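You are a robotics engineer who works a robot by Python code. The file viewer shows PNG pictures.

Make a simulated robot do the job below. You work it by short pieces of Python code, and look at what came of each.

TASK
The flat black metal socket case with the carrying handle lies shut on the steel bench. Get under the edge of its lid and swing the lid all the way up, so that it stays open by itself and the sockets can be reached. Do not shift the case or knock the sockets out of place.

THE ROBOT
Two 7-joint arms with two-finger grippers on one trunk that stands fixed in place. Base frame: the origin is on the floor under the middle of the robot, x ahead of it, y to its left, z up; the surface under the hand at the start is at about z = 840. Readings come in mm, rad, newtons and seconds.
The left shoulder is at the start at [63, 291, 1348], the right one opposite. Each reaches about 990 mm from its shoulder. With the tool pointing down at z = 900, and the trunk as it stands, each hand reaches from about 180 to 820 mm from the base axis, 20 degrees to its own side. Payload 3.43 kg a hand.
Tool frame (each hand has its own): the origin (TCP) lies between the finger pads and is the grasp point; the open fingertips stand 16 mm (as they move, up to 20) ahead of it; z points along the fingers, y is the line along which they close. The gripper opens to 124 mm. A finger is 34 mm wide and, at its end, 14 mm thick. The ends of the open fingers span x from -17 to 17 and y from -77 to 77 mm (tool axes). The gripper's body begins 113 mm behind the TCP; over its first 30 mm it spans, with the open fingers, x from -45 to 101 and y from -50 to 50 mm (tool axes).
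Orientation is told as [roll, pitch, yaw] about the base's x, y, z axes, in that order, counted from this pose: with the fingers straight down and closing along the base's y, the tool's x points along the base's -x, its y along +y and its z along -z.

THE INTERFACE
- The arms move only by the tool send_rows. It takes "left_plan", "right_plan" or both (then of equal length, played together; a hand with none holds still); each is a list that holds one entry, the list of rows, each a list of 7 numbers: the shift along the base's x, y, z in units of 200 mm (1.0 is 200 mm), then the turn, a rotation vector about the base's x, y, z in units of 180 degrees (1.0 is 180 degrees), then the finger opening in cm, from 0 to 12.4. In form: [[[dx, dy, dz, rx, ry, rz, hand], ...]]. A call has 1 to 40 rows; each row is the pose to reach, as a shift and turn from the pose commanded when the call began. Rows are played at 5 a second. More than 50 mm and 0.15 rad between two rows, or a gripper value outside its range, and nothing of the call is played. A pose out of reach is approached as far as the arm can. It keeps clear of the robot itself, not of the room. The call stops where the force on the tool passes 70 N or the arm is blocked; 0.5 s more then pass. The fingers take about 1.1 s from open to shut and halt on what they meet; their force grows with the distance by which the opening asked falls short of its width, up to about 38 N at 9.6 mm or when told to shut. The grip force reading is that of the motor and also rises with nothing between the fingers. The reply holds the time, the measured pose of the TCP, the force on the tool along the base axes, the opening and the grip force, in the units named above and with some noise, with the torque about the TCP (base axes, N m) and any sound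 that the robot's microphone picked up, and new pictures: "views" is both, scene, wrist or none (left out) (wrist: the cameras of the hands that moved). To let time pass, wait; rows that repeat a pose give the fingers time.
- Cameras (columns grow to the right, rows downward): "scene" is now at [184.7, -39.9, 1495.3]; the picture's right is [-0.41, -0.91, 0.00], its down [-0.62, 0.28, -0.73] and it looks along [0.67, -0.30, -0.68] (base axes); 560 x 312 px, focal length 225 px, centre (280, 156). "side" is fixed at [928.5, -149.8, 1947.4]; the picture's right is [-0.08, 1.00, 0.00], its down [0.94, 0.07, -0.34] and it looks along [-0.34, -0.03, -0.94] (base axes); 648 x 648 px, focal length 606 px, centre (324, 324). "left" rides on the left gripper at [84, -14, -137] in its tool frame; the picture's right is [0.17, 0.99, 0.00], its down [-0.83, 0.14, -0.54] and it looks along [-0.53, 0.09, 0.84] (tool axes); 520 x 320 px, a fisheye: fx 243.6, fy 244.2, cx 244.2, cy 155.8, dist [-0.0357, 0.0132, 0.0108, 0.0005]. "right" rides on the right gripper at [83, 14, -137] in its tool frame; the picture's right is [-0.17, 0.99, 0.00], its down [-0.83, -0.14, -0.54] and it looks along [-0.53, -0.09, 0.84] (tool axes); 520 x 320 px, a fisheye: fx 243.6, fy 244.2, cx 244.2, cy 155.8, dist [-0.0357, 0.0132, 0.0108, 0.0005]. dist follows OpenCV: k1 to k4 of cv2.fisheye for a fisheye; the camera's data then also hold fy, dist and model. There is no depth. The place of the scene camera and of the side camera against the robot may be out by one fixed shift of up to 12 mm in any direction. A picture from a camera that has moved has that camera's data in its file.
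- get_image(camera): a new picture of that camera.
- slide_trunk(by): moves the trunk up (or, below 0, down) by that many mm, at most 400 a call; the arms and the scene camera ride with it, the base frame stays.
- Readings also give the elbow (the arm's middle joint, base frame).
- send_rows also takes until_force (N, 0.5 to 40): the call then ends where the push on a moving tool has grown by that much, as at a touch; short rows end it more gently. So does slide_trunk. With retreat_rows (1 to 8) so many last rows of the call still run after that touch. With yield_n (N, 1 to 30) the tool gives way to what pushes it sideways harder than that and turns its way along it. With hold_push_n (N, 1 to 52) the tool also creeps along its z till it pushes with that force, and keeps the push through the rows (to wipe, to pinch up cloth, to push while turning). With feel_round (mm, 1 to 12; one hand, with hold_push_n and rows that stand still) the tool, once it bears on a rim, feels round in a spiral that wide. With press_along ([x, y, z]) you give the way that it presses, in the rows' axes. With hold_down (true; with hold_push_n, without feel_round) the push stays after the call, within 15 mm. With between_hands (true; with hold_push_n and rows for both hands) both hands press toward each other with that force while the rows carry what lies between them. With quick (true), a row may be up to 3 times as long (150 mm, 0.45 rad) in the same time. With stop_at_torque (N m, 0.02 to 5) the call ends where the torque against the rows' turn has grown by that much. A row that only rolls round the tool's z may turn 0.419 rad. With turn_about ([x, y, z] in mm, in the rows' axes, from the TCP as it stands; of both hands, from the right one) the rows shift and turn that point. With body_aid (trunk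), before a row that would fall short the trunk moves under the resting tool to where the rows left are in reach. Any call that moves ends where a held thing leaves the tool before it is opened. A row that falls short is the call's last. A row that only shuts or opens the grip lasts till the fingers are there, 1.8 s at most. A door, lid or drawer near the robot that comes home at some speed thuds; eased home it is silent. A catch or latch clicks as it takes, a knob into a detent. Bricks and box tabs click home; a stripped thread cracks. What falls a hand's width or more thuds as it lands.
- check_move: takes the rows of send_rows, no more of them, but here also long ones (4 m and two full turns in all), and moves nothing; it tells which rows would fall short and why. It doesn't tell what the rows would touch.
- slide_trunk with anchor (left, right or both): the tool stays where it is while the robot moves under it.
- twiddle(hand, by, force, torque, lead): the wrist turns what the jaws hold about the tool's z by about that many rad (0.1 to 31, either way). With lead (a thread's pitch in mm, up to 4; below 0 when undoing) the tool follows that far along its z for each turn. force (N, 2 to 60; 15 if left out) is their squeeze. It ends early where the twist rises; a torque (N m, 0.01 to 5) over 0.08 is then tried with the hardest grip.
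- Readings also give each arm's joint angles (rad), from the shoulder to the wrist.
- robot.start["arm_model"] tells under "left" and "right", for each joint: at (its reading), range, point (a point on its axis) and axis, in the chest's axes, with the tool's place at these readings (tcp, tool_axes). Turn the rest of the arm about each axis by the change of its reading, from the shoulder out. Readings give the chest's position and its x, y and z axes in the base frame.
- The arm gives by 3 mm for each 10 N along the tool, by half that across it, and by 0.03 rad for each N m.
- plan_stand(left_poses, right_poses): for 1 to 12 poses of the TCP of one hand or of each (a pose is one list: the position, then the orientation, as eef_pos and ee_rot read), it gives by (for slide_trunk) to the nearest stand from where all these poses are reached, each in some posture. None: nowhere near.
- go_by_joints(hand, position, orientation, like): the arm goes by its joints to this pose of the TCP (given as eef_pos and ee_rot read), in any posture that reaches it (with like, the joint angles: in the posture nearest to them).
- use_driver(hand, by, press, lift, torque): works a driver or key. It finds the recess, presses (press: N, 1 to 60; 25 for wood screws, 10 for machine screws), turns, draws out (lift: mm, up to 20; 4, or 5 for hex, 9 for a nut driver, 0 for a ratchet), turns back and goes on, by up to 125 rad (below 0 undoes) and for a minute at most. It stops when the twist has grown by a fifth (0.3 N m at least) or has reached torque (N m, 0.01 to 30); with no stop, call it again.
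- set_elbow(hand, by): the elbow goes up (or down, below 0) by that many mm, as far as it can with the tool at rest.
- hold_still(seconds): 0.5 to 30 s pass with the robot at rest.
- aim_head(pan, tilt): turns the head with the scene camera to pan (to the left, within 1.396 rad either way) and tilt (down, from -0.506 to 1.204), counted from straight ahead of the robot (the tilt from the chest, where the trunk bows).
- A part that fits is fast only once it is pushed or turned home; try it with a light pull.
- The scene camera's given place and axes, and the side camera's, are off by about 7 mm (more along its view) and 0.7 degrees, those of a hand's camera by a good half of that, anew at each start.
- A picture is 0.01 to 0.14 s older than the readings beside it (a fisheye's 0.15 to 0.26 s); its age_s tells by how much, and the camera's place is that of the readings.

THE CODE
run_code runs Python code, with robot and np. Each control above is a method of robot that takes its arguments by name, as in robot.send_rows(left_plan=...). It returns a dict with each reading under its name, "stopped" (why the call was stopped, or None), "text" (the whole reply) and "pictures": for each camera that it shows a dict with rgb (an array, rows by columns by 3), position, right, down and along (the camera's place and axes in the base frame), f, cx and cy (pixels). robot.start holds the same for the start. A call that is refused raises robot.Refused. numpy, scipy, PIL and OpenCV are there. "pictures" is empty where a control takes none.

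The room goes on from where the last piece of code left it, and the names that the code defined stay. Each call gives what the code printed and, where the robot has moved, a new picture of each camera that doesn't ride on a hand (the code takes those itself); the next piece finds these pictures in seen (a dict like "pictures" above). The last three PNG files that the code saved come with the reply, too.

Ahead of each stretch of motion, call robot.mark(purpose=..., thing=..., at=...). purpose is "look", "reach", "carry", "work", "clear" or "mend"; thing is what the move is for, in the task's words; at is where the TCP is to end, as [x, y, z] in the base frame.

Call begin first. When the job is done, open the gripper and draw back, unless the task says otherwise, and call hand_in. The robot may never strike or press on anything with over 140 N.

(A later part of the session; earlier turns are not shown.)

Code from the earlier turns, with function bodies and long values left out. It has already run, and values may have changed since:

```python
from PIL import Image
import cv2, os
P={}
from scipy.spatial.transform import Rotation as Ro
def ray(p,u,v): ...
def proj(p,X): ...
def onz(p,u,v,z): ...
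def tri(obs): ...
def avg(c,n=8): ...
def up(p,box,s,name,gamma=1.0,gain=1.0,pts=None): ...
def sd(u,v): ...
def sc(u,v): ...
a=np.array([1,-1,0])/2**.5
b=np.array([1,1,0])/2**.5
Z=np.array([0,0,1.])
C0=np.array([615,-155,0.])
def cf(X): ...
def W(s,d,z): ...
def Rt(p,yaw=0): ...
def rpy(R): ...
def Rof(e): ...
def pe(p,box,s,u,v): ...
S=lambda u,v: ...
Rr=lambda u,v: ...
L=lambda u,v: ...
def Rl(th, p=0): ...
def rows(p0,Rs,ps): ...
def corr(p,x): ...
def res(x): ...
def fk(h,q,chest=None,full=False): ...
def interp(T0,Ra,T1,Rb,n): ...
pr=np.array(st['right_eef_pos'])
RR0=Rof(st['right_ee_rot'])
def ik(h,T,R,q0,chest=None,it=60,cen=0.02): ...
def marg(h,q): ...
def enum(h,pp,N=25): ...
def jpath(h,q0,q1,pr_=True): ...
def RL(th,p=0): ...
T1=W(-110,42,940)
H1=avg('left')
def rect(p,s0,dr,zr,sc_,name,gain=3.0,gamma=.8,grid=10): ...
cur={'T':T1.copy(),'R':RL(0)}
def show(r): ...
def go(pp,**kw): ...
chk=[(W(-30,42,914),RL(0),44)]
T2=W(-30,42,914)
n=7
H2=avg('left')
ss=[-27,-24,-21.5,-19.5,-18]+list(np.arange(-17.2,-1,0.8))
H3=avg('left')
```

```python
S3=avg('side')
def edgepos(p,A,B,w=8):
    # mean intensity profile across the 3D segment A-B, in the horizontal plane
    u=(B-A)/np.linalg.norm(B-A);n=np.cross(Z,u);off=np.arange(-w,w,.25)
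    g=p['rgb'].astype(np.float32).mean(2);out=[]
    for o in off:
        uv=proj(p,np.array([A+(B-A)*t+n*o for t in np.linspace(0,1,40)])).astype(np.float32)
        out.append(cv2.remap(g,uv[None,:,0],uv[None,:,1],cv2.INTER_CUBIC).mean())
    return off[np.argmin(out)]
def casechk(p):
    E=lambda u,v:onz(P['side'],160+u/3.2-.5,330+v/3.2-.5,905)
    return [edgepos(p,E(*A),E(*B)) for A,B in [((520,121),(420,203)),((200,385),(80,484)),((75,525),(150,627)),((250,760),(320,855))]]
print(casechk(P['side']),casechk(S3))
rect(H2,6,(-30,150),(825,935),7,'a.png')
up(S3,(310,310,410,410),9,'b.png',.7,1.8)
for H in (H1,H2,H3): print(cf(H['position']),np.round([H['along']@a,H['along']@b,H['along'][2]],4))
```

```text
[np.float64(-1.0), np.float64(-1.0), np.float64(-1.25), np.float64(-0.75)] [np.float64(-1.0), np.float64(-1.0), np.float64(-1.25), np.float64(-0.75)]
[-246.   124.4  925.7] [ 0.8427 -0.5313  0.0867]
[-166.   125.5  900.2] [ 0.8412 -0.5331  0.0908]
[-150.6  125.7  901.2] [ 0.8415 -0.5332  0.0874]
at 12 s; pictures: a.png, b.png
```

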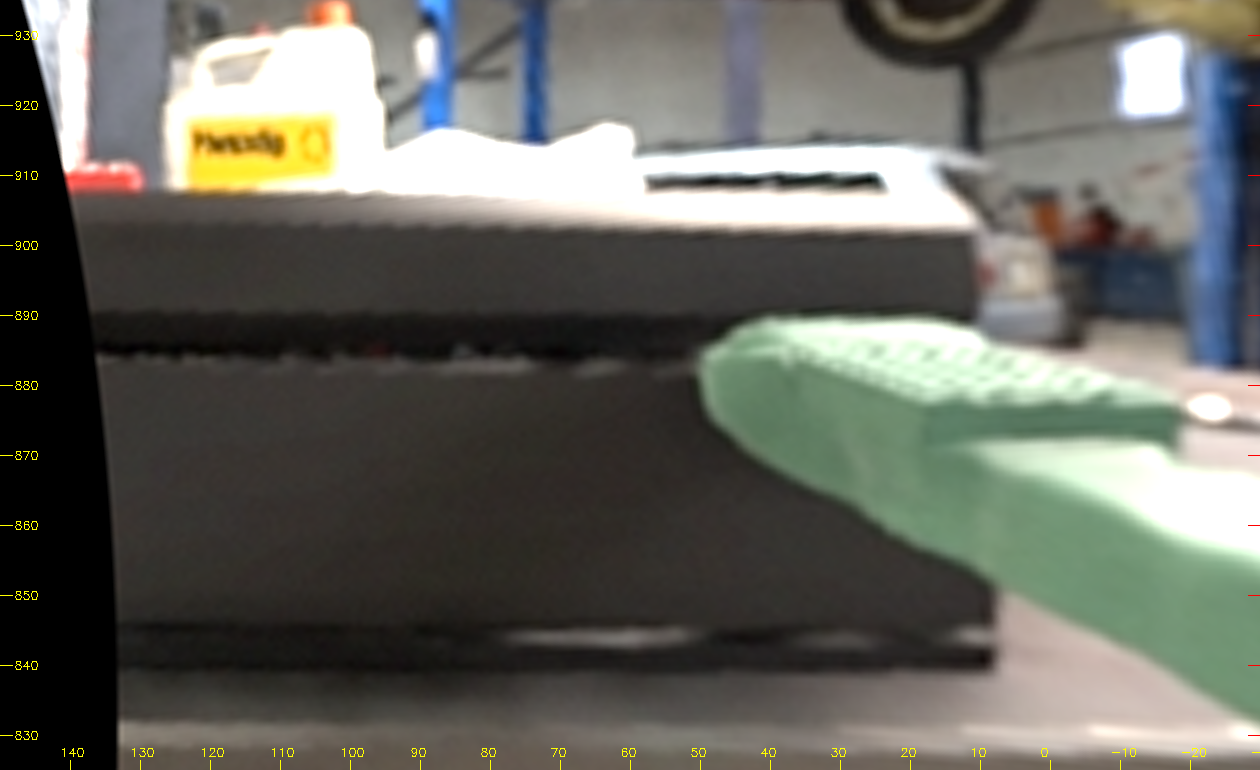

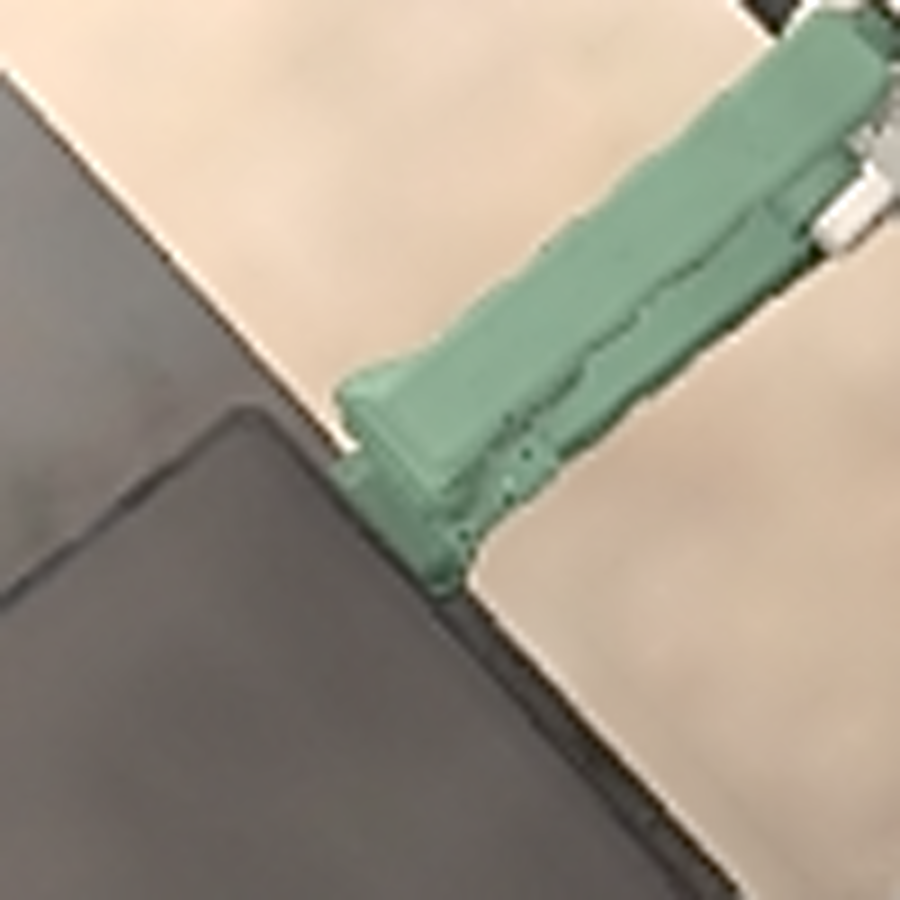

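```python
cur['T']=W(-14.6,42,915.5);cur['R']=RL(0)
robot.mark(purpose='work',thing='lid of the socket case',at=[float(x) for x in W(-11.2,42,924.5)])
r=go([(W(s,42,915.5+dz),RL(0),44) for s,dz in [(-14,1),(-13.2,2),(-12.5,3.2),(-12,4.8),(-11.5,6.8),(-11.2,9)]])
H4=avg('left')
rect(H4,6,(-30,150),(835,945),7,'a.png')
print(casechk(avg('side',3)))
```

```text
t 13.1 stop None tcp [-13.7  42.4 921.3] F(a,b,z) [-7.7 -0.2 -3.3] M [0.2, 0.22, 0.03] gap 44.1 1.9 q [0.963, 0.197, -1.349, 1.281, 0.419, 0.021, -0.895]
[np.float64(-1.25), np.float64(-1.0), np.float64(-1.25), np.float64(-1.0)]
at 13 s; pictures: scene, side, a.png
```

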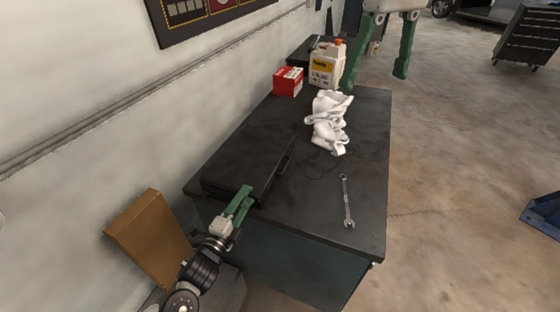

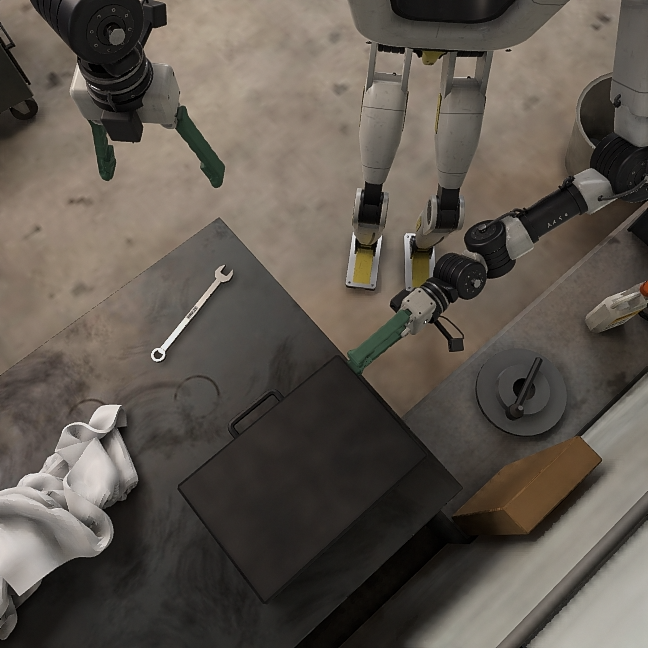

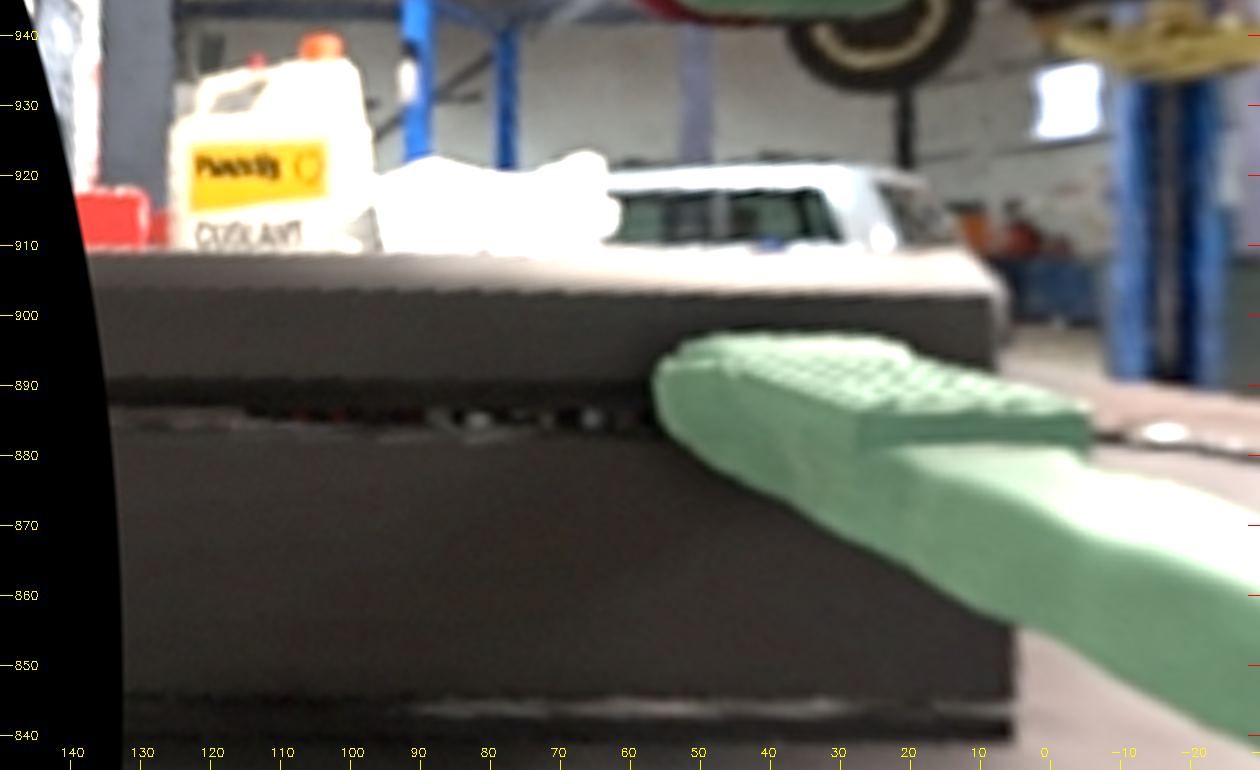

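```python
robot.mark(purpose='work',thing='lid of the socket case',at=[float(x) for x in W(-11.2,42.5,933)])
r=go([(W(-11.2,42+0.5*k/4,924.5+8.5*k/4),RL(0),44) for k in [1,2,3,4]])
H5=avg('left')
rect(H5,6,(-30,150),(835,945),7,'a.png')
print(casechk(avg('side',3)))
```

```text
t 14.3 stop None tcp [-11.8  41.4 930.5] F(a,b,z) [-5.6  0.6 -4. ] M [0.19, 0.15, 0.0] gap 44.1 1.4 q [0.969, 0.206, -1.346, 1.311, 0.412, -0.005, -0.899]
[np.float64(-1.5), np.float64(-1.25), np.float64(-1.75), np.float64(-1.25)]
at 14 s; pictures: scene, side, a.png
```

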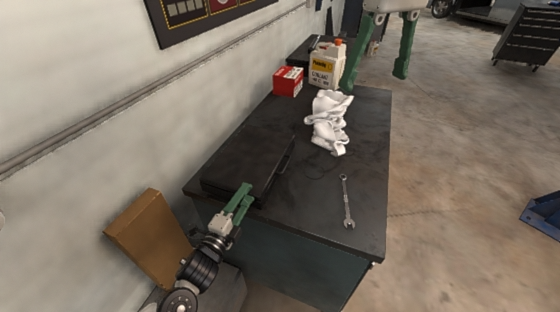

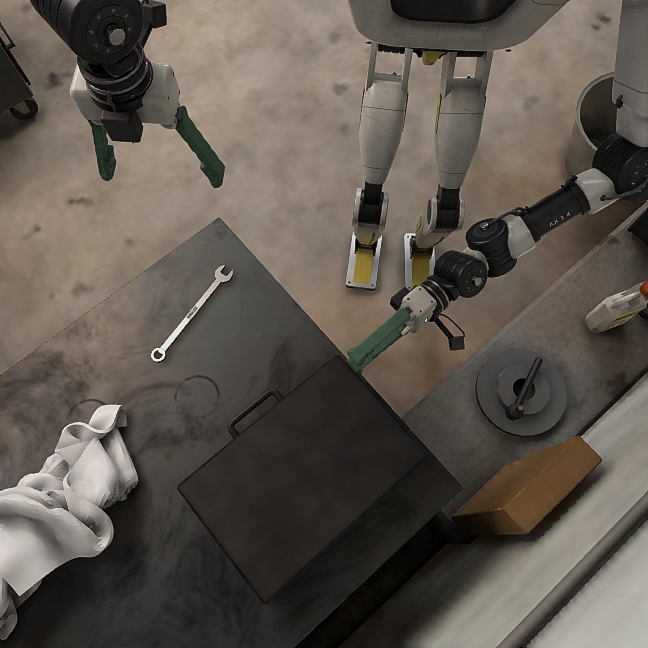

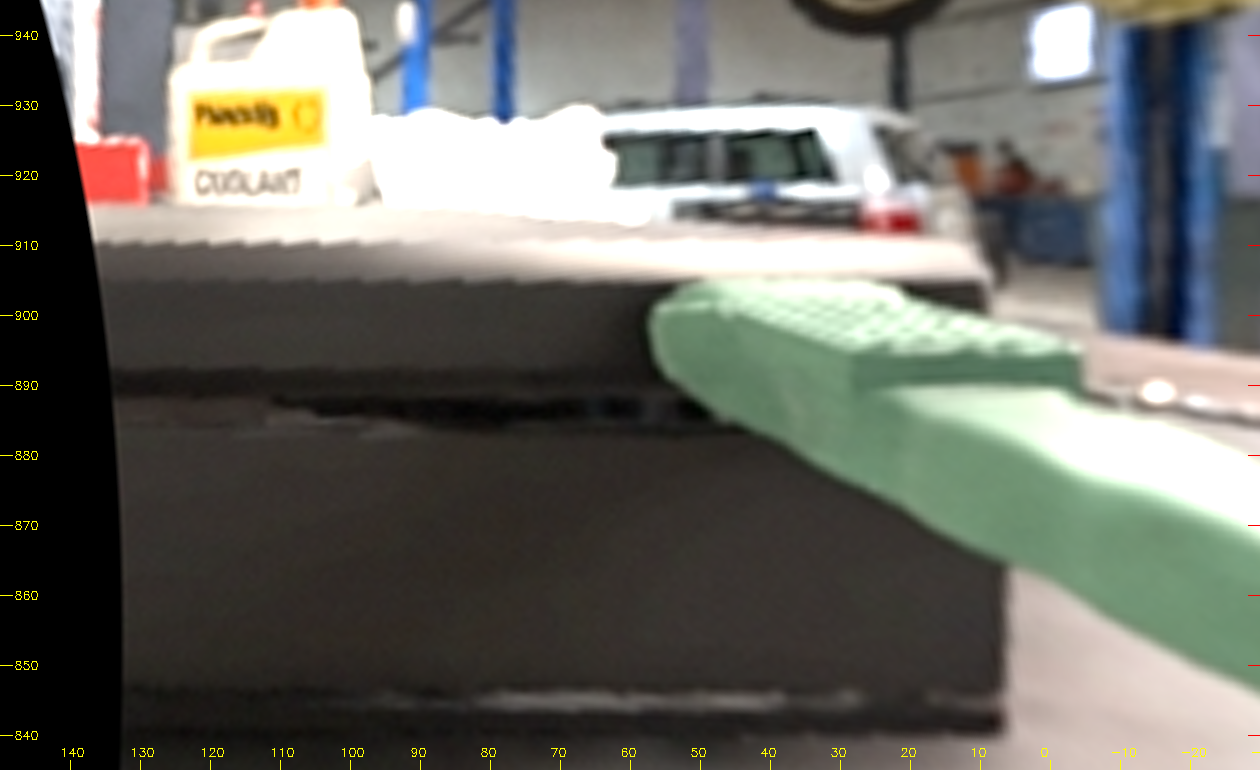

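```python
qR0=np.array(r['right_joint angles'])
TR1=W(115,-100,955)
for s_ in ([0.59,0.94,-0.73,1.72,-0.05,0.25,2.36],[0.3,0.9,-0.2,1.72,-0.5,0.25,2.2],[0.98,1.06,-1.37,1.71,0.34,0.23,2.56]):
    q,e=ik('right',TR1,Rt(10),s_,cen=0);print(np.round(q,2),round(e,2));jpath('right',qR0,q)
def rectF(p,d0,sr,zr,sc_,name,gain=3.0,gamma=.8,grid=10):
    dd=np.arange(sr[0],sr[1],1/sc_);zz=np.arange(zr[1],zr[0],-1/sc_)
    D,ZZ=np.meshgrid(dd,zz);X=C0+d0*b+D.reshape(-1,1)*a+ZZ.reshape(-1,1)*Z
    uv=proj(p,X).astype(np.float32).reshape(*D.shape,2)
    im=cv2.remap(p['rgb'].astype(np.float32),uv[...,0],uv[...,1],cv2.INTER_CUBIC)
    im=np.ascontiguousarray((np.clip(im*gain/255,0,1)**gamma*255).astype(np.uint8))
    for z in range(int(np.ceil(zr[0]/10))*10,zr[1],10):
        y=int((zr[1]-z)*sc_);cv2.line(im,(0,y),(12,y),(255,255,0),1);cv2.line(im,(im.shape[1]-12,y),(im.shape[1],y),(255,0,0),1);cv2.putText(im,str(z),(14,y+4),0,.4,(255,255,0),1)
    for d in range(int(np.ceil(sr[0]/grid))*grid,sr[1],grid):
        x=int((d-sr[0])*sc_);cv2.line(im,(x,im.shape[0]-10),(x,im.shape[0]),(255,255,0),1);cv2.putText(im,str(d),(x-10,im.shape[0]-14),0,.4,(255,255,0),1)
    Image.fromarray(im).save(name)
rectF(P['right'],6,(-20,380),(810,940),3,'a.png',grid=20)
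```

```text
[ 0.66  0.98 -0.71  1.61 -0.11  0.35  2.42] 0.0
   [  97.9 -233.6 1305.4] dev 0 elbow [ -31.2 -499.8 1629.4] wrist [  98.3 -233.4 1550.4] z [-0.  0. -1.]
   [ 159.  -277.1 1288. ] dev 77 elbow [ -15.6 -575.8 1599. ] wrist [ 161.9 -323.2 1528.6] z [ 0.12  0.14 -0.98]
   [ 204.7 -315.5 1252.3] dev 142 elbow [  -5.9 -641.8 1551.6] wrist [ 207.3 -406.  1479.9] z [ 0.25  0.27 -0.93]
   [ 233.6 -339.3 1200.7] dev 190 elbow [-8.0000e-01 -6.9300e+02  1.4898e+03] wrist [ 234.3 -470.5 1407.6] z [ 0.38  0.38 -0.84]
   [ 245.4 -341.1 1138.5] dev 214 elbow [ 7.0000e-01 -7.2550e+02  1.4176e+03] wrist [ 243.4 -507.3 1318.5] z [ 0.49  0.47 -0.73]
   [ 239.6 -316.3 1074. ] dev 208 elbow [-4.0000e-01 -7.3680e+02  1.3399e+03] wrist [ 235.4 -511.2 1222.4] z [ 0.57  0.55 -0.61]
   [ 216.  -264.7 1016.3] dev 169 elbow [  -3.8 -726.1 1262.3] wrist [ 211.  -481.4 1130.4] z [ 0.64  0.61 -0.47]
   [ 174.5 -190.   974.4] dev 99 elbow [  -9.6 -694.5 1190.3] wrist [ 170.7 -422.1 1052.7] z [ 0.68  0.66 -0.32]
   [ 115. -100.  955.] dev 0 elbow [ -18.3 -644.5 1128.6] wrist [ 115.1 -341.3  997.6] z [ 0.7   0.7  -0.17]
[ 0.5   0.77 -0.27  1.59 -0.51  0.29  2.19] 0.0
   [  97.9 -233.6 1305.4] dev 0 elbow [ -31.2 -499.8 1629.4] wrist [  98.3 -233.4 1550.4] z [-0.  0. -1.]
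   [ 153.8 -275.7 1288.7] dev 72 elbow [  -9.9 -578.7 1591.5] wrist [ 160.2 -323.1 1529. ] z [ 0.12  0.16 -0.98]
   [ 195.7 -312.5 1253.6] dev 134 elbow [   2.3 -646.7 1535.5] wrist [ 204.5 -405.1 1480.3] z [ 0.24  0.29 -0.93]
   [ 222.6 -335.7 1202.6] dev 180 elbow [   6.4 -698.4 1464.4] wrist [ 231.  -469.1 1407.9] z [ 0.36  0.41 -0.84]
   [ 233.5 -338.3 1141. ] dev 203 elbow [   3.4 -729.8 1383.1] wrist [ 240.  -506.5 1319. ] z [ 0.47  0.5  -0.73]
   [ 228.4 -315.6 1076.4] dev 200 elbow [  -5.9 -738.3 1297. ] wrist [ 232.  -511.9 1222.9] z [ 0.56  0.58 -0.6 ]
   [ 206.8 -266.3 1017.8] dev 165 elbow [ -20.9 -723.3 1212.2] wrist [ 208.  -483.9 1130.4] z [ 0.62  0.63 -0.46]
   [ 169.  -192.5  974.6] dev 97 elbow [ -41.2 -686.1 1134.9] wrist [ 168.8 -424.9 1052.2] z [ 0.67  0.67 -0.32]
   [ 115. -100.  955.] dev 0 elbow [ -66.7 -629.7 1070.5] wrist [ 115.  -341.3  997.6] z [ 0.7   0.7  -0.17]
[ 1.03  1.09 -1.35  1.61  0.28  0.33  2.64] 0.0
   [  97.9 -233.6 1305.4] dev 0 elbow [ -31.2 -499.8 1629.4] wrist [  98.3 -233.4 1550.4] z [-0.  0. -1.]
   [ 172.  -288.5 1292.6] dev 93 elbow [ -24.5 -581.3 1606.7] wrist [ 166.8 -335.9 1532.9] z [ 0.15  0.12 -0.98]
   [ 225.7 -338.7 1257.3] dev 172 elbow [ -20.8 -651.6 1564.1] wrist [ 213.6 -431.7 1483.6] z [ 0.3   0.23 -0.92]
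   [ 258.  -369.8 1201.3] dev 228 elbow [ -17.5 -704.5 1505.3] wrist [ 239.4 -503.7 1405.6] z [ 0.44  0.33 -0.83]
   [ 269.3 -370.9 1132.8] dev 252 elbow [ -12.7 -735.6 1435.6] wrist [ 246.  -539.7 1308.8] z [ 0.55  0.42 -0.72]
   [ 260.  -338.  1063.5] dev 239 elbow [  -5.4 -742.3 1362.1] wrist [ 235.4 -534.8 1207.3] z [ 0.64  0.5  -0.59]
   [ 230.6 -274.5 1005.7] dev 188 elbow [   4.5 -724.7 1291.9] wrist [ 209.1 -492.5 1115.4] z [ 0.69  0.57 -0.45]
   [ 181.6 -190.4  968.4] dev 105 elbow [  15.8 -685.  1231.6] wrist [ 168.2 -423.2 1043.8] z [ 0.71  0.63 -0.31]
   [ 115. -100.  955.] dev 0 elbow [  26.9 -627.6 1186.5] wrist [ 115.1 -341.3  997.6] z [ 0.7   0.7  -0.17]
at 14 s; pictures: a.png
```

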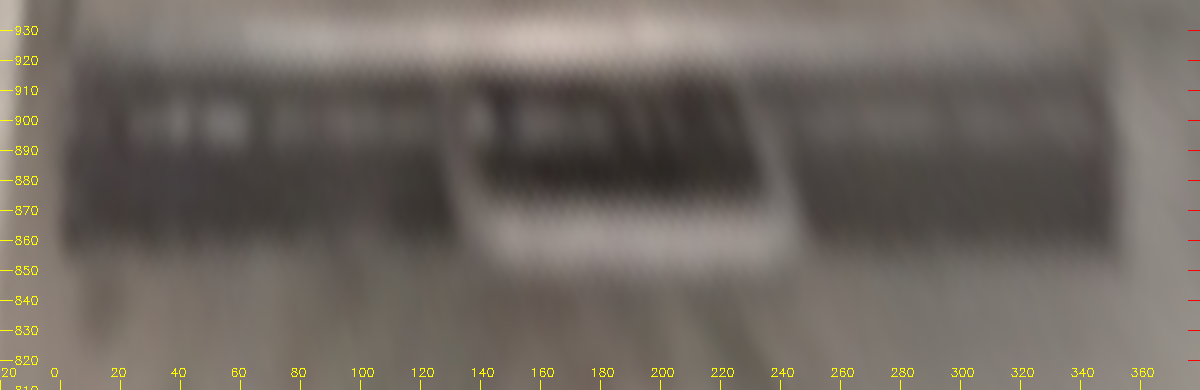

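```python
for uv in [(122,405),(95,410),(137,480),(60,435),(110,540)]: print('rag',cf(onz(P['side'],*uv,880)))
TR1=W(165,-130,950)
q,e=ik('right',TR1,Rt(8),[0.6,0.92,-0.6,1.6,-0.2,0.33,2.36],cen=0);print(np.round(q,2),e);dv=jpath('right',qR0,q)
assert dv<198 and e<1
robot.mark(purpose='mend',thing='lid of the socket case',at=[float(x) for x in W(-19,42,933)])
r=go([(W(s,42,933),RL(0),44) for s in (-14,-17,-19)])
robot.mark(purpose='reach',thing='front edge of the socket case lid',at=[float(x) for x in TR1])
r=robot.go_by_joints(hand='right',position=[float(x) for x in TR1],orientation=[float(x) for x in rpy(Rt(8))],like=[float(x) for x in q])
print(r['text'])
G1=avg('right')
up(G1,(0,0,520,320),2.5,'a.png',0.7,1.8)
rectF(G1,6,(50,370),(820,940),4.5,'b.png',grid=20)
```

```text
rag [ 344.3 -182.1  880. ]
rag [ 385.9 -205.8  880. ]
rag [398.2 -56.9 880. ]
rag [ 457.2 -208.3  880. ]
rag [487.5  -5.8 880. ]
[ 0.64  0.95 -0.58  1.44 -0.22  0.53  2.36] 3.6397547304618737e-13
   [  97.9 -233.6 1305.4] dev 0 elbow [ -31.2 -499.8 1629.4] wrist [  98.3 -233.4 1550.4] z [-0.  0. -1.]
   [ 158.3 -274.3 1295.2] dev 73 elbow [ -15.  -576.2 1598.2] wrist [ 164.6 -324.3 1535. ] z [ 0.13  0.16 -0.98]
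   [ 206.5 -312.8 1267.2] dev 136 elbow [  -5.  -642.4 1549.9] wrist [ 214.1 -410.6 1491.7] z [ 0.26  0.3  -0.92]
   [ 240.6 -340.6 1221.7] dev 182 elbow [ 1.0000e-01 -6.9360e+02  1.4871e+03] wrist [ 246.3 -480.5 1422.7] z [ 0.39  0.42 -0.82]
   [ 259.6 -349.3 1162.7] dev 206 elbow [ 1.4000e+00 -7.2580e+02  1.4139e+03] wrist [ 261.6 -524.2 1334.3] z [ 0.5   0.51 -0.7 ]
   [ 262.3 -333.1 1097.1] dev 202 elbow [-3.0000e-01 -7.3650e+02  1.3353e+03] wrist [ 260.7 -535.3 1235.5] z [ 0.59  0.58 -0.56]
   [ 247.9 -289.5 1033.6] dev 166 elbow [  -4.6 -725.1 1256.9] wrist [ 244.1 -511.4 1137.2] z [ 0.65  0.63 -0.42]
   [ 215.7 -219.8  981.8] dev 98 elbow [ -11.6 -692.5 1184.1] wrist [ 212.2 -455.  1050.4] z [ 0.69  0.67 -0.28]
   [ 165. -130.  950.] dev 0 elbow [ -21.8 -641.3 1122. ] wrist [ 165.  -372.6  984.1] z [ 0.7   0.7  -0.14]
Traceback (most recent call last):
  File "code16", line 4, in <module>
    assert dv<198 and e<1
           ^^^^^^^^^^^^^^
AssertionError
at 14 s; pictures: none, as the robot has not moved
```

```python
TR1=W(165,-125,950)
for s_ in ([0.5,0.77,-0.27,1.5,-0.51,0.4,2.19],[0.48,0.62,-0.05,1.5,-0.7,0.35,2.05],[0.48,0.5,0.15,1.5,-0.85,0.3,1.95]):
    q,e=ik('right',TR1,Rt(8),s_,cen=0);dv=jpath('right',qR0,q,False);print(np.round(q,2),e,dv)
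    if dv<193: break
assert dv<196 and e<1
jpath('right',qR0,q)
robot.mark(purpose='mend',thing='lid of the socket case',at=[float(x) for x in W(-19,42,933)])
r=go([(W(s,42,933),RL(0),44) for s in (-14,-17,-19)])
robot.mark(purpose='reach',thing='front edge of the socket case lid',at=[float(x) for x in TR1])
r=robot.go_by_joints(hand='right',position=[float(x) for x in TR1],orientation=[float(x) for x in rpy(Rt(8))],like=[float(x) for x in q])
print(r['text'])
avg('right',2);G1=avg('right')
up(G1,(0,0,520,320),2.5,'a.png',0.7,1.8)
rectF(G1,6,(50,370),(820,940),4.5,'b.png',grid=20)
```

```text
[ 0.57  0.8  -0.28  1.41 -0.54  0.47  2.16] 0.0 205.16625814743853
[ 0.56  0.7  -0.09  1.38 -0.76  0.4   2.03] 0.0 210.37689093064535
[ 0.57  0.6   0.06  1.35 -0.93  0.33  1.92] 0.0 218.91210707687407
Traceback (most recent call last):
  File "code17", line 5, in <module>
    assert dv<196 and e<1
           ^^^^^^^^^^^^^^
AssertionError
at 14 s; pictures: none, as the robot has not moved
```

```python
for p_ in (10,20,30):
  for yw in (0,-15,15):
    pp=[(T,R,44) for T,R in interp(pr,RR0,W(175,-90,930),Rt(p_,yw),12)]+[(W(175,-25,910),Rt(p_,yw),44),(W(175,-15,970),Rt(p_,yw),44)]
    print(p_,yw,robot.check_move(right_plan=[rows(pr,RR0,pp)])['text'][:170])
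for T,p_ in [(W(165,-100,950),8),(W(165,-100,960),15),(W(140,-100,955),10),(W(165,-90,965),10)]:
    q,e=ik('right',T,Rt(p_),[0.55,0.85,-0.35,1.5,-0.45,0.4,2.2],cen=0);print(cf(T),p_,np.round(q,2),jpath('right',qR0,q,False))
```

```text
10 0 right hand would fall short: row 11, 12, 13, 14 (row 11: joint 1, 7 at its end (1 is at the shoulder); short by 22.0 mm and 0.087 rad; another posture of the arm reaches 
10 -15 right hand would fall short: row 11, 12, 13, 14 (row 11: joint 1, 7 at its end (1 is at the shoulder); short by 13.0 mm and 0.052 rad; another posture of the arm reaches 
10 15 right hand would fall short: row 11, 12, 13, 14 (row 11: joint 1, 7 at its end (1 is at the shoulder); short by 33.0 mm and 0.122 rad; another posture of the arm reaches 
20 0 right hand would fall short: row 12, 13, 14 (row 12: joint 1, 7 at its end (1 is at the shoulder); short by 36.0 mm and 0.122 rad; another posture of the arm reaches the 
20 -15 right hand would fall short: row 12, 13, 14 (row 12: joint 1, 7 at its end (1 is at the shoulder); short by 36.0 mm and 0.14 rad; another posture of the arm reaches the l
20 15 right hand would fall short: row 11, 12, 13, 14 (row 11: joint 1, 7 at its end (1 is at the shoulder); short by 9.0 mm and 0.035 rad; another posture of the arm reaches t
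30 0 right hand would fall short: row 12, 13, 14 (row 12: joint 1, 7 at its end (1 is at the shoulder); short by 19.0 mm and 0.052 rad; another posture of the arm reaches the 
30 -15 right hand would fall short: row 11, 12, 13, 14 (row 11: joint 1, 7 at its end (1 is at the shoulder); short by 5.0 mm and 0.017 rad; another posture of the arm reaches t
30 15 right hand would fall short: row 12, 13, 14 (row 12: joint 1, 7 at its end (1 is at the shoulder); short by 18.0 mm and 0.052 rad; another posture of the arm reaches the 
[ 165. -100.  950.] 8 [ 0.64  0.8  -0.38  1.39 -0.48  0.45  2.2 ] 218.7852311331672
[ 165. -100.  960.] 15 [ 0.67  0.86 -0.39  1.49 -0.54  0.31  2.27] 219.37726915262104
[ 140. -100.  955.] 10 [ 0.58  0.82 -0.36  1.52 -0.46  0.36  2.23] 209.5019235453606
[165. -90. 965.] 10 [ 0.67  0.81 -0.38  1.44 -0.5   0.38  2.24] 219.42392670365152
at 14 s; pictures: scene, side
```

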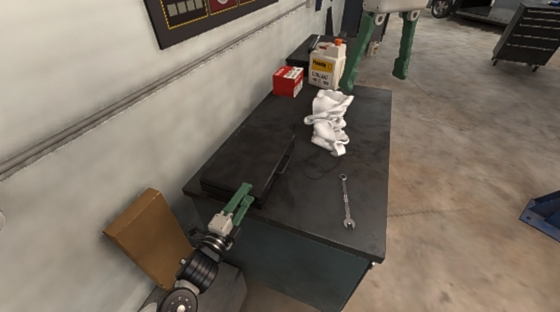

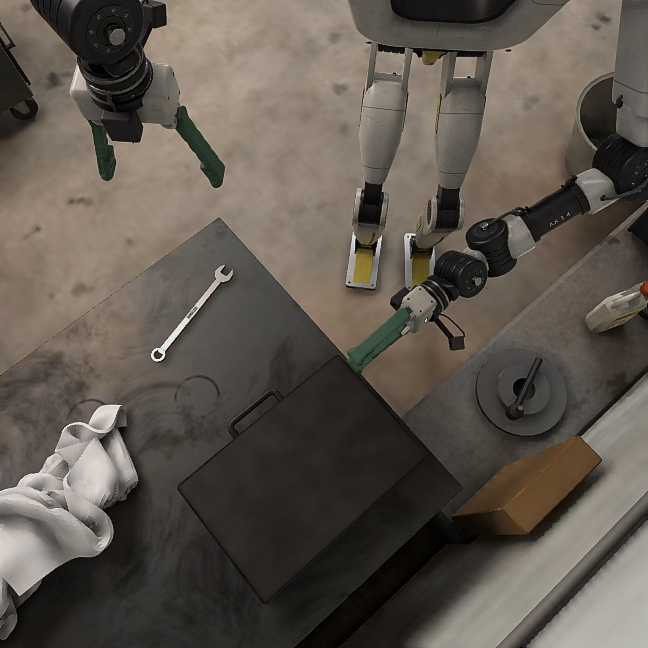

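```python
TR1=W(160,-160,950)
q,e=ik('right',TR1,Rt(8),[0.5,0.87,-0.37,1.5,-0.4,0.5,2.22],cen=0);dv=jpath('right',qR0,q);print(np.round(q,2),e,dv)
assert dv<199 and e<1
robot.mark(purpose='mend',thing='lid of the socket case',at=[float(x) for x in W(-19,42,933)])
r=go([(W(s,42,933),RL(0),44) for s in (-14,-17,-19)])
robot.mark(purpose='reach',thing='front edge of the socket case lid',at=[float(x) for x in TR1])
r=robot.go_by_joints(hand='right',position=[float(x) for x in TR1],orientation=[float(x) for x in rpy(Rt(8))],like=[float(x) for x in q])
print(r['text'])
avg('right',2);G1=avg('right')
up(G1,(0,0,520,320),2.5,'a.png',0.7,1.8)
rectF(G1,6,(50,370),(820,940),4.5,'b.png',grid=20)
```

```text
[  97.9 -233.6 1305.4] dev 0 elbow [ -31.2 -499.8 1629.4] wrist [  98.3 -233.4 1550.4] z [-0.  0. -1.]
   [ 151.9 -271.  1292.8] dev 65 elbow [ -11.7 -573.9 1595.3] wrist [ 161.9 -319.4 1532.7] z [ 0.11  0.17 -0.98]
   [ 195.1 -306.1 1264. ] dev 121 elbow [ 3.000e-01 -6.387e+02  1.545e+03] wrist [ 209.8 -401.2 1489.3] z [ 0.23  0.32 -0.92]
   [ 225.8 -331.9 1220.1] dev 162 elbow [   5.4 -689.8 1481.2] wrist [ 241.2 -469.  1422.5] z [ 0.35  0.44 -0.83]
   [ 242.8 -342.  1164.1] dev 183 elbow [   4.5 -723.5 1407.4] wrist [ 256.1 -514.6 1337.5] z [ 0.46  0.54 -0.71]
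   [ 245.3 -331.2 1101.6] dev 179 elbow [  -1.6 -737.5 1328. ] wrist [ 254.8 -531.8 1241.9] z [ 0.55  0.61 -0.57]
   [ 232.5 -296.7 1039.7] dev 147 elbow [ -12.4 -730.9 1248.1] wrist [ 238.  -518.  1144.8] z [ 0.62  0.65 -0.43]
   [ 204.1 -238.6  986.6] dev 87 elbow [ -27.6 -704.1 1172.6] wrist [ 206.2 -473.5 1055.9] z [ 0.67  0.68 -0.28]
   [ 160. -160.  950.] dev 0 elbow [ -47.1 -659.2 1106.4] wrist [ 160.  -402.6  984.1] z [ 0.7   0.7  -0.14]
[ 0.49  0.91 -0.33  1.47 -0.4   0.53  2.25] 0.0 182.62383928759635
t 15.3 stop None tcp [-18.   41.4 934. ] F(a,b,z) [ 0.1 -0.4 -0.1] M [0.02, 0.02, -0.01] gap 43.7 0.1 q [0.962, 0.218, -1.347, 1.33, 0.422, 0.002, -0.906]
time: 20.8
left_eef_pos: [631.7, -112.9, 933.9]
left_ee_rot: [1.571, 0.001, -2.358]
left_wrist_force: [0.3, -0.3, -0.1]
left_ft_torque: [0.0, 0.0, 0.02]
left_finger_gap: 43.7
left_finger_force: 0.1
left_joint angles: [0.96, 0.216, -1.347, 1.325, 0.422, 0.005, -0.904]
left_elbow: [270.9, 340.9, 1028.6]
right_eef_pos: [614.4, -381.6, 949.5]
right_ee_rot: [1.429, 0.001, -0.78]
right_wrist_force: [1.1, 0.1, 0.3]
right_ft_torque: [0.04, -0.05, 0.0]
right_finger_gap: 124.1
right_finger_force: 0.0
right_joint angles: [0.494, 0.904, -0.333, 1.464, -0.412, 0.538, 2.244]
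right_elbow: [116.5, -587.0, 1107.4]
trunk travel left (down, up): [-500.0, 91.0]
chest position: [44.0, -0.7, 1357.5]
chest axes: [[0.923, 0.0, -0.3849], [0.0, 1.0, 0.0], [0.3849, 0.0, 0.923]]
head pan, tilt: [-0.421, 0.747]
at 21 s; pictures: scene, side, a.png, b.png
```

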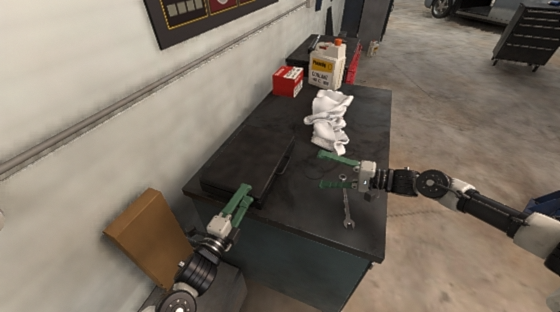

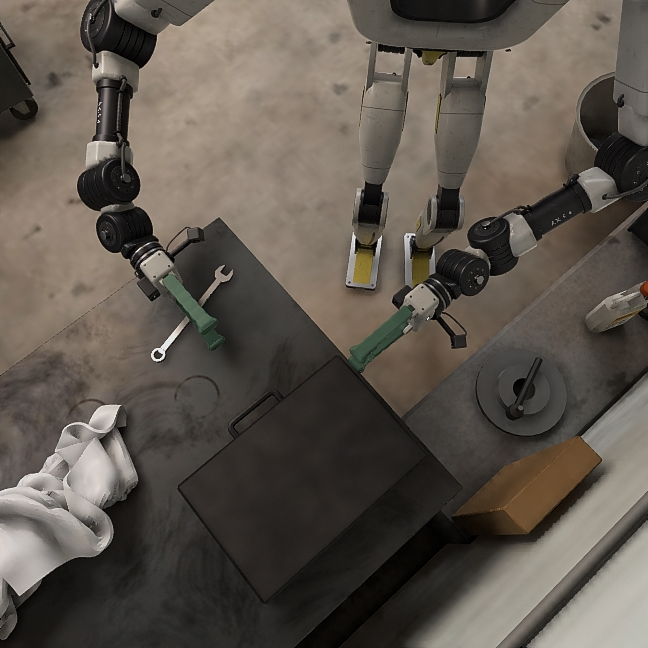

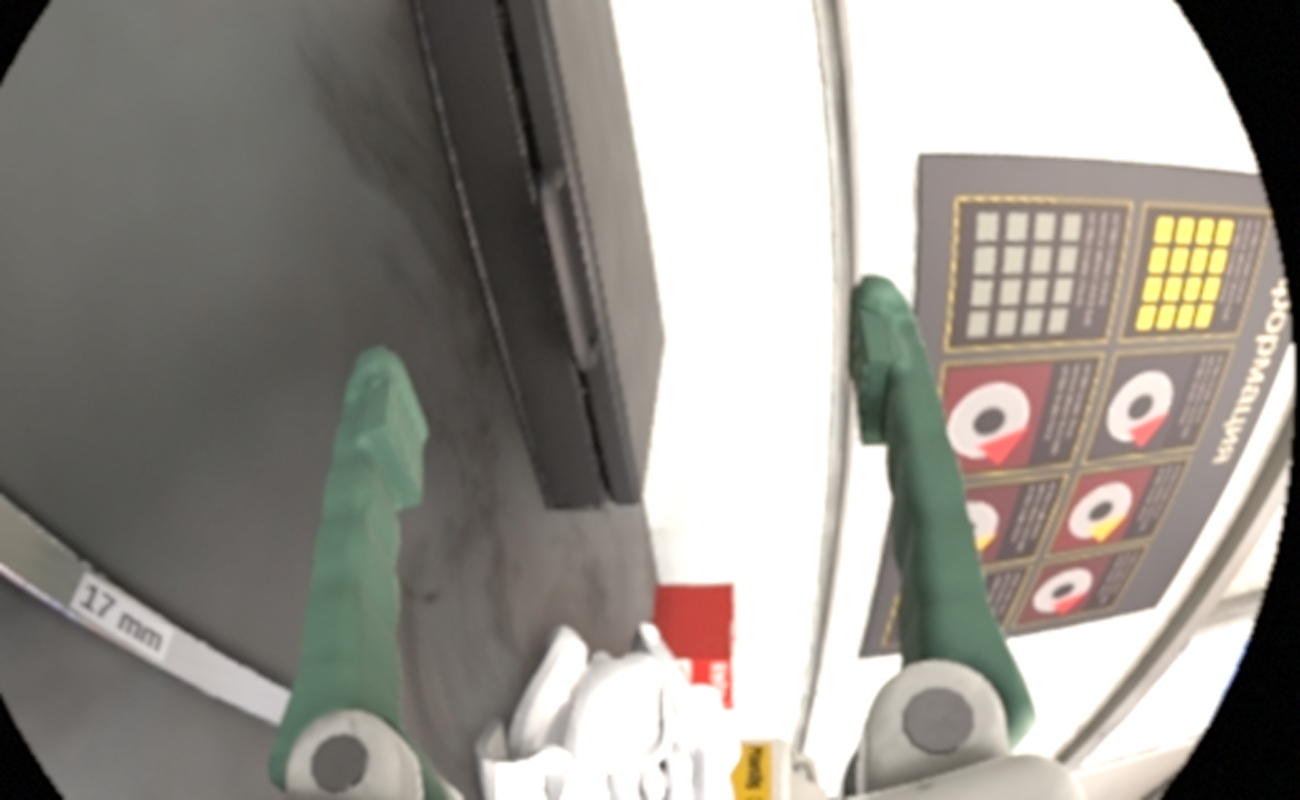

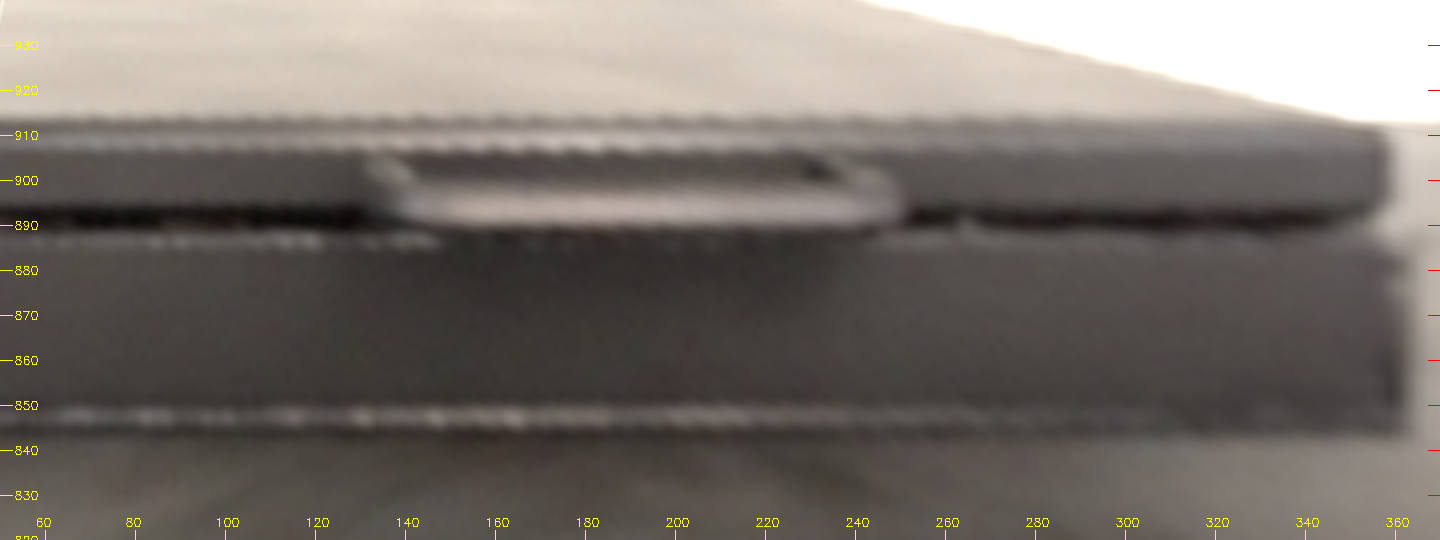

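```python
CUR={'left':cur,'right':{'T':TR1.copy(),'R':Rt(8)}}
def show2(r):
    print('t',r['time'],'stop',r['stopped'])
    for h in ('left','right'):
        F=np.array(r[h+'_wrist_force']);M=np.array(r[h+'_ft_torque'])
        print(' ',h,cf(r[h+'_eef_pos']),'F',np.round([F@a,F@b,F[2]],1),'M',np.round([M@a,M@b,M[2]],2),'gap',r[h+'_finger_gap'],r[h+'_finger_force'],'q',r[h+'_joint angles'])
def go2(left=None,right=None,**kw):
    pl_={h:pp for h,pp in (('left',left),('right',right)) if pp}
    r=robot.send_rows(**{h+'_plan':[[[float(x) for x in row] for row in rows(CUR[h]['T'],CUR[h]['R'],pp)]] for h,pp in pl_.items()},**kw)
    for h,pp in pl_.items():
        if r['stopped'] is None: CUR[h]['T']=np.array(pp[-1][0]);CUR[h]['R']=pp[-1][1]
        else: CUR[h]['T']=np.array(r[h+'_eef_pos']);CUR[h]['R']=Rof(r[h+'_ee_rot'])
    show2(r);return r
ease=lambda u:0.5-0.5*np.cos(np.pi*np.clip(u,0,1))
TR2=W(179,-46,909);n=10
robot.mark(purpose='reach',thing='front edge of the socket case lid',at=[float(x) for x in W(179,-16.5,909)])
r=go2(right=[(TR1+(TR2-TR1)*ease(k/n),Rt(8),44) for k in range(1,n+1)])
avg('right',2);G2=avg('right')
rectF(G2,-17,(70,290),(830,960),5.5,'b.png',grid=20)
up(avg('side'),(200,350,310,460),8,'a.png',.7,1.8)
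```

```text
t 23.0 stop None
  left [-18.   41.6 933.9] F [ 0.4 -0.5  0.3] M [ 0.04 -0.02 -0.01] gap 43.7 0.1 q [0.96, 0.216, -1.347, 1.325, 0.422, 0.005, -0.904]
  right [179.2 -44.3 910.4] F [ 0.7  0.1 -0.7] M [0.01 0.02 0.  ] gap 44.3 0.1 q [0.82, 0.668, -0.531, 1.122, -0.478, 0.517, 2.107]
at 23 s; pictures: scene, side, b.png, a.png
```

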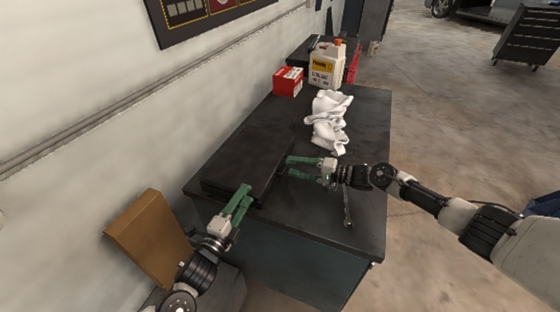

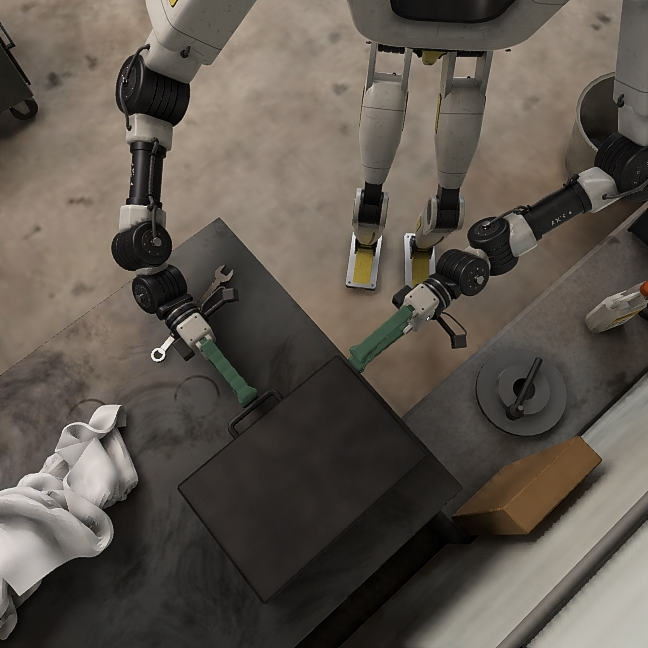

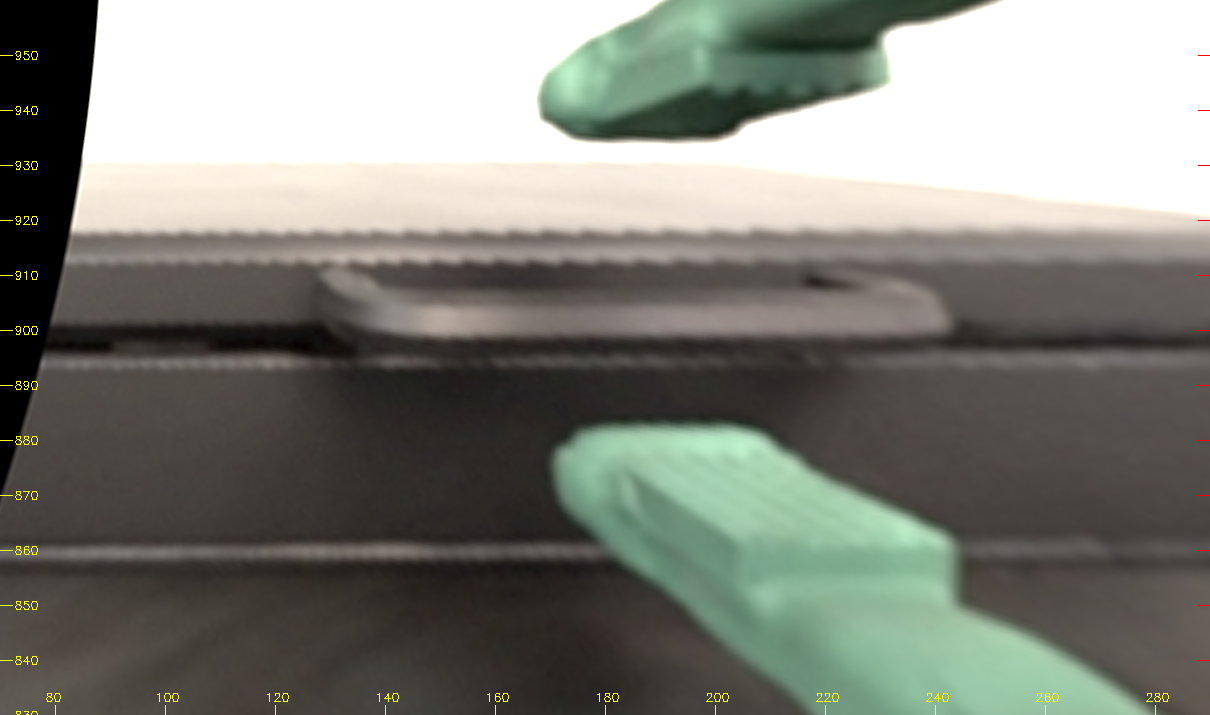

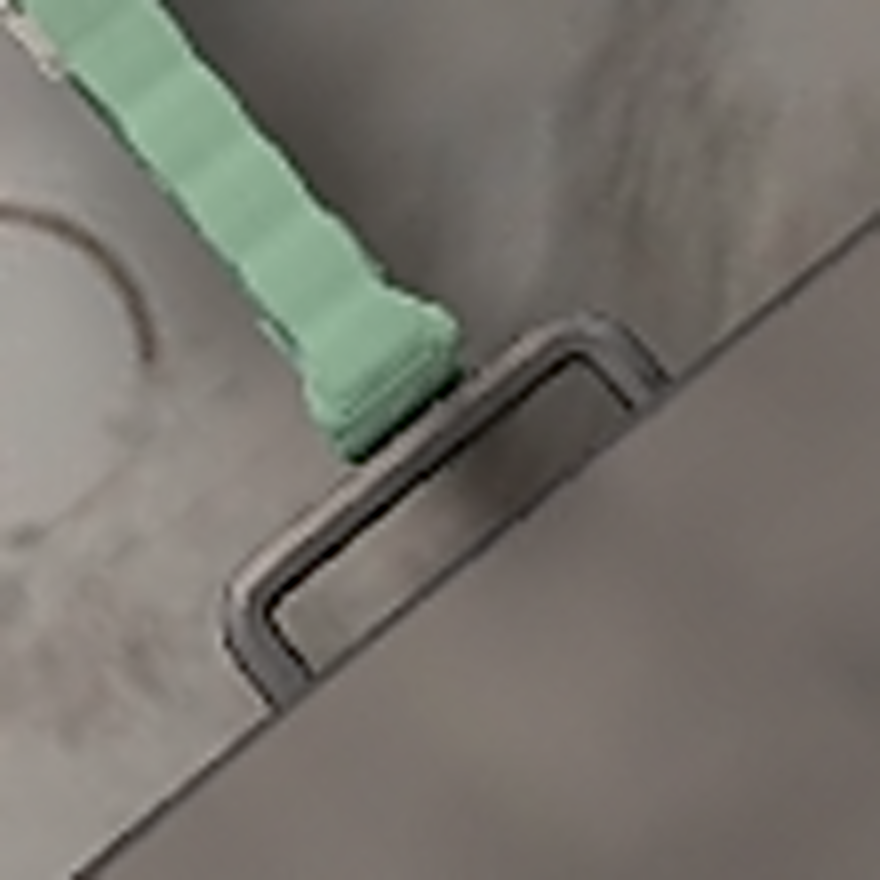

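```python
robot.mark(purpose='work',thing='lid of the socket case',at=[float(x) for x in W(179,-19,930)])
r=go2(right=[(W(179,d,z),Rt(8),44) for d,z in [(-41,908),(-36,907),(-31,907),(-26,907),(-22,908),(-20.3,911),(-20.2,915),(-20,920),(-19.6,925),(-19,930)]],until_force=14)
avg('right',2);G3=avg('right');H6=avg('left')
rectF(G3,-17,(70,290),(830,970),5.5,'b.png',grid=20)
rect(H6,6,(-30,150),(835,965),6,'a.png')
```

```text
t 25.5 stop None
  left [-17.8  41.7 933.9] F [0.1 0.7 0.3] M [ 0.03 -0.03  0.  ] gap 43.7 0.0 q [0.962, 0.218, -1.346, 1.328, 0.421, 0.003, -0.904]
  right [179.1 -19.6 930.2] F [-1.7  0.4 -2.1] M [-0.03  0.01  0.  ] gap 45.0 1.0 q [0.869, 0.66, -0.564, 1.15, -0.459, 0.461, 2.152]
at 26 s; pictures: scene, side, b.png, a.png
```

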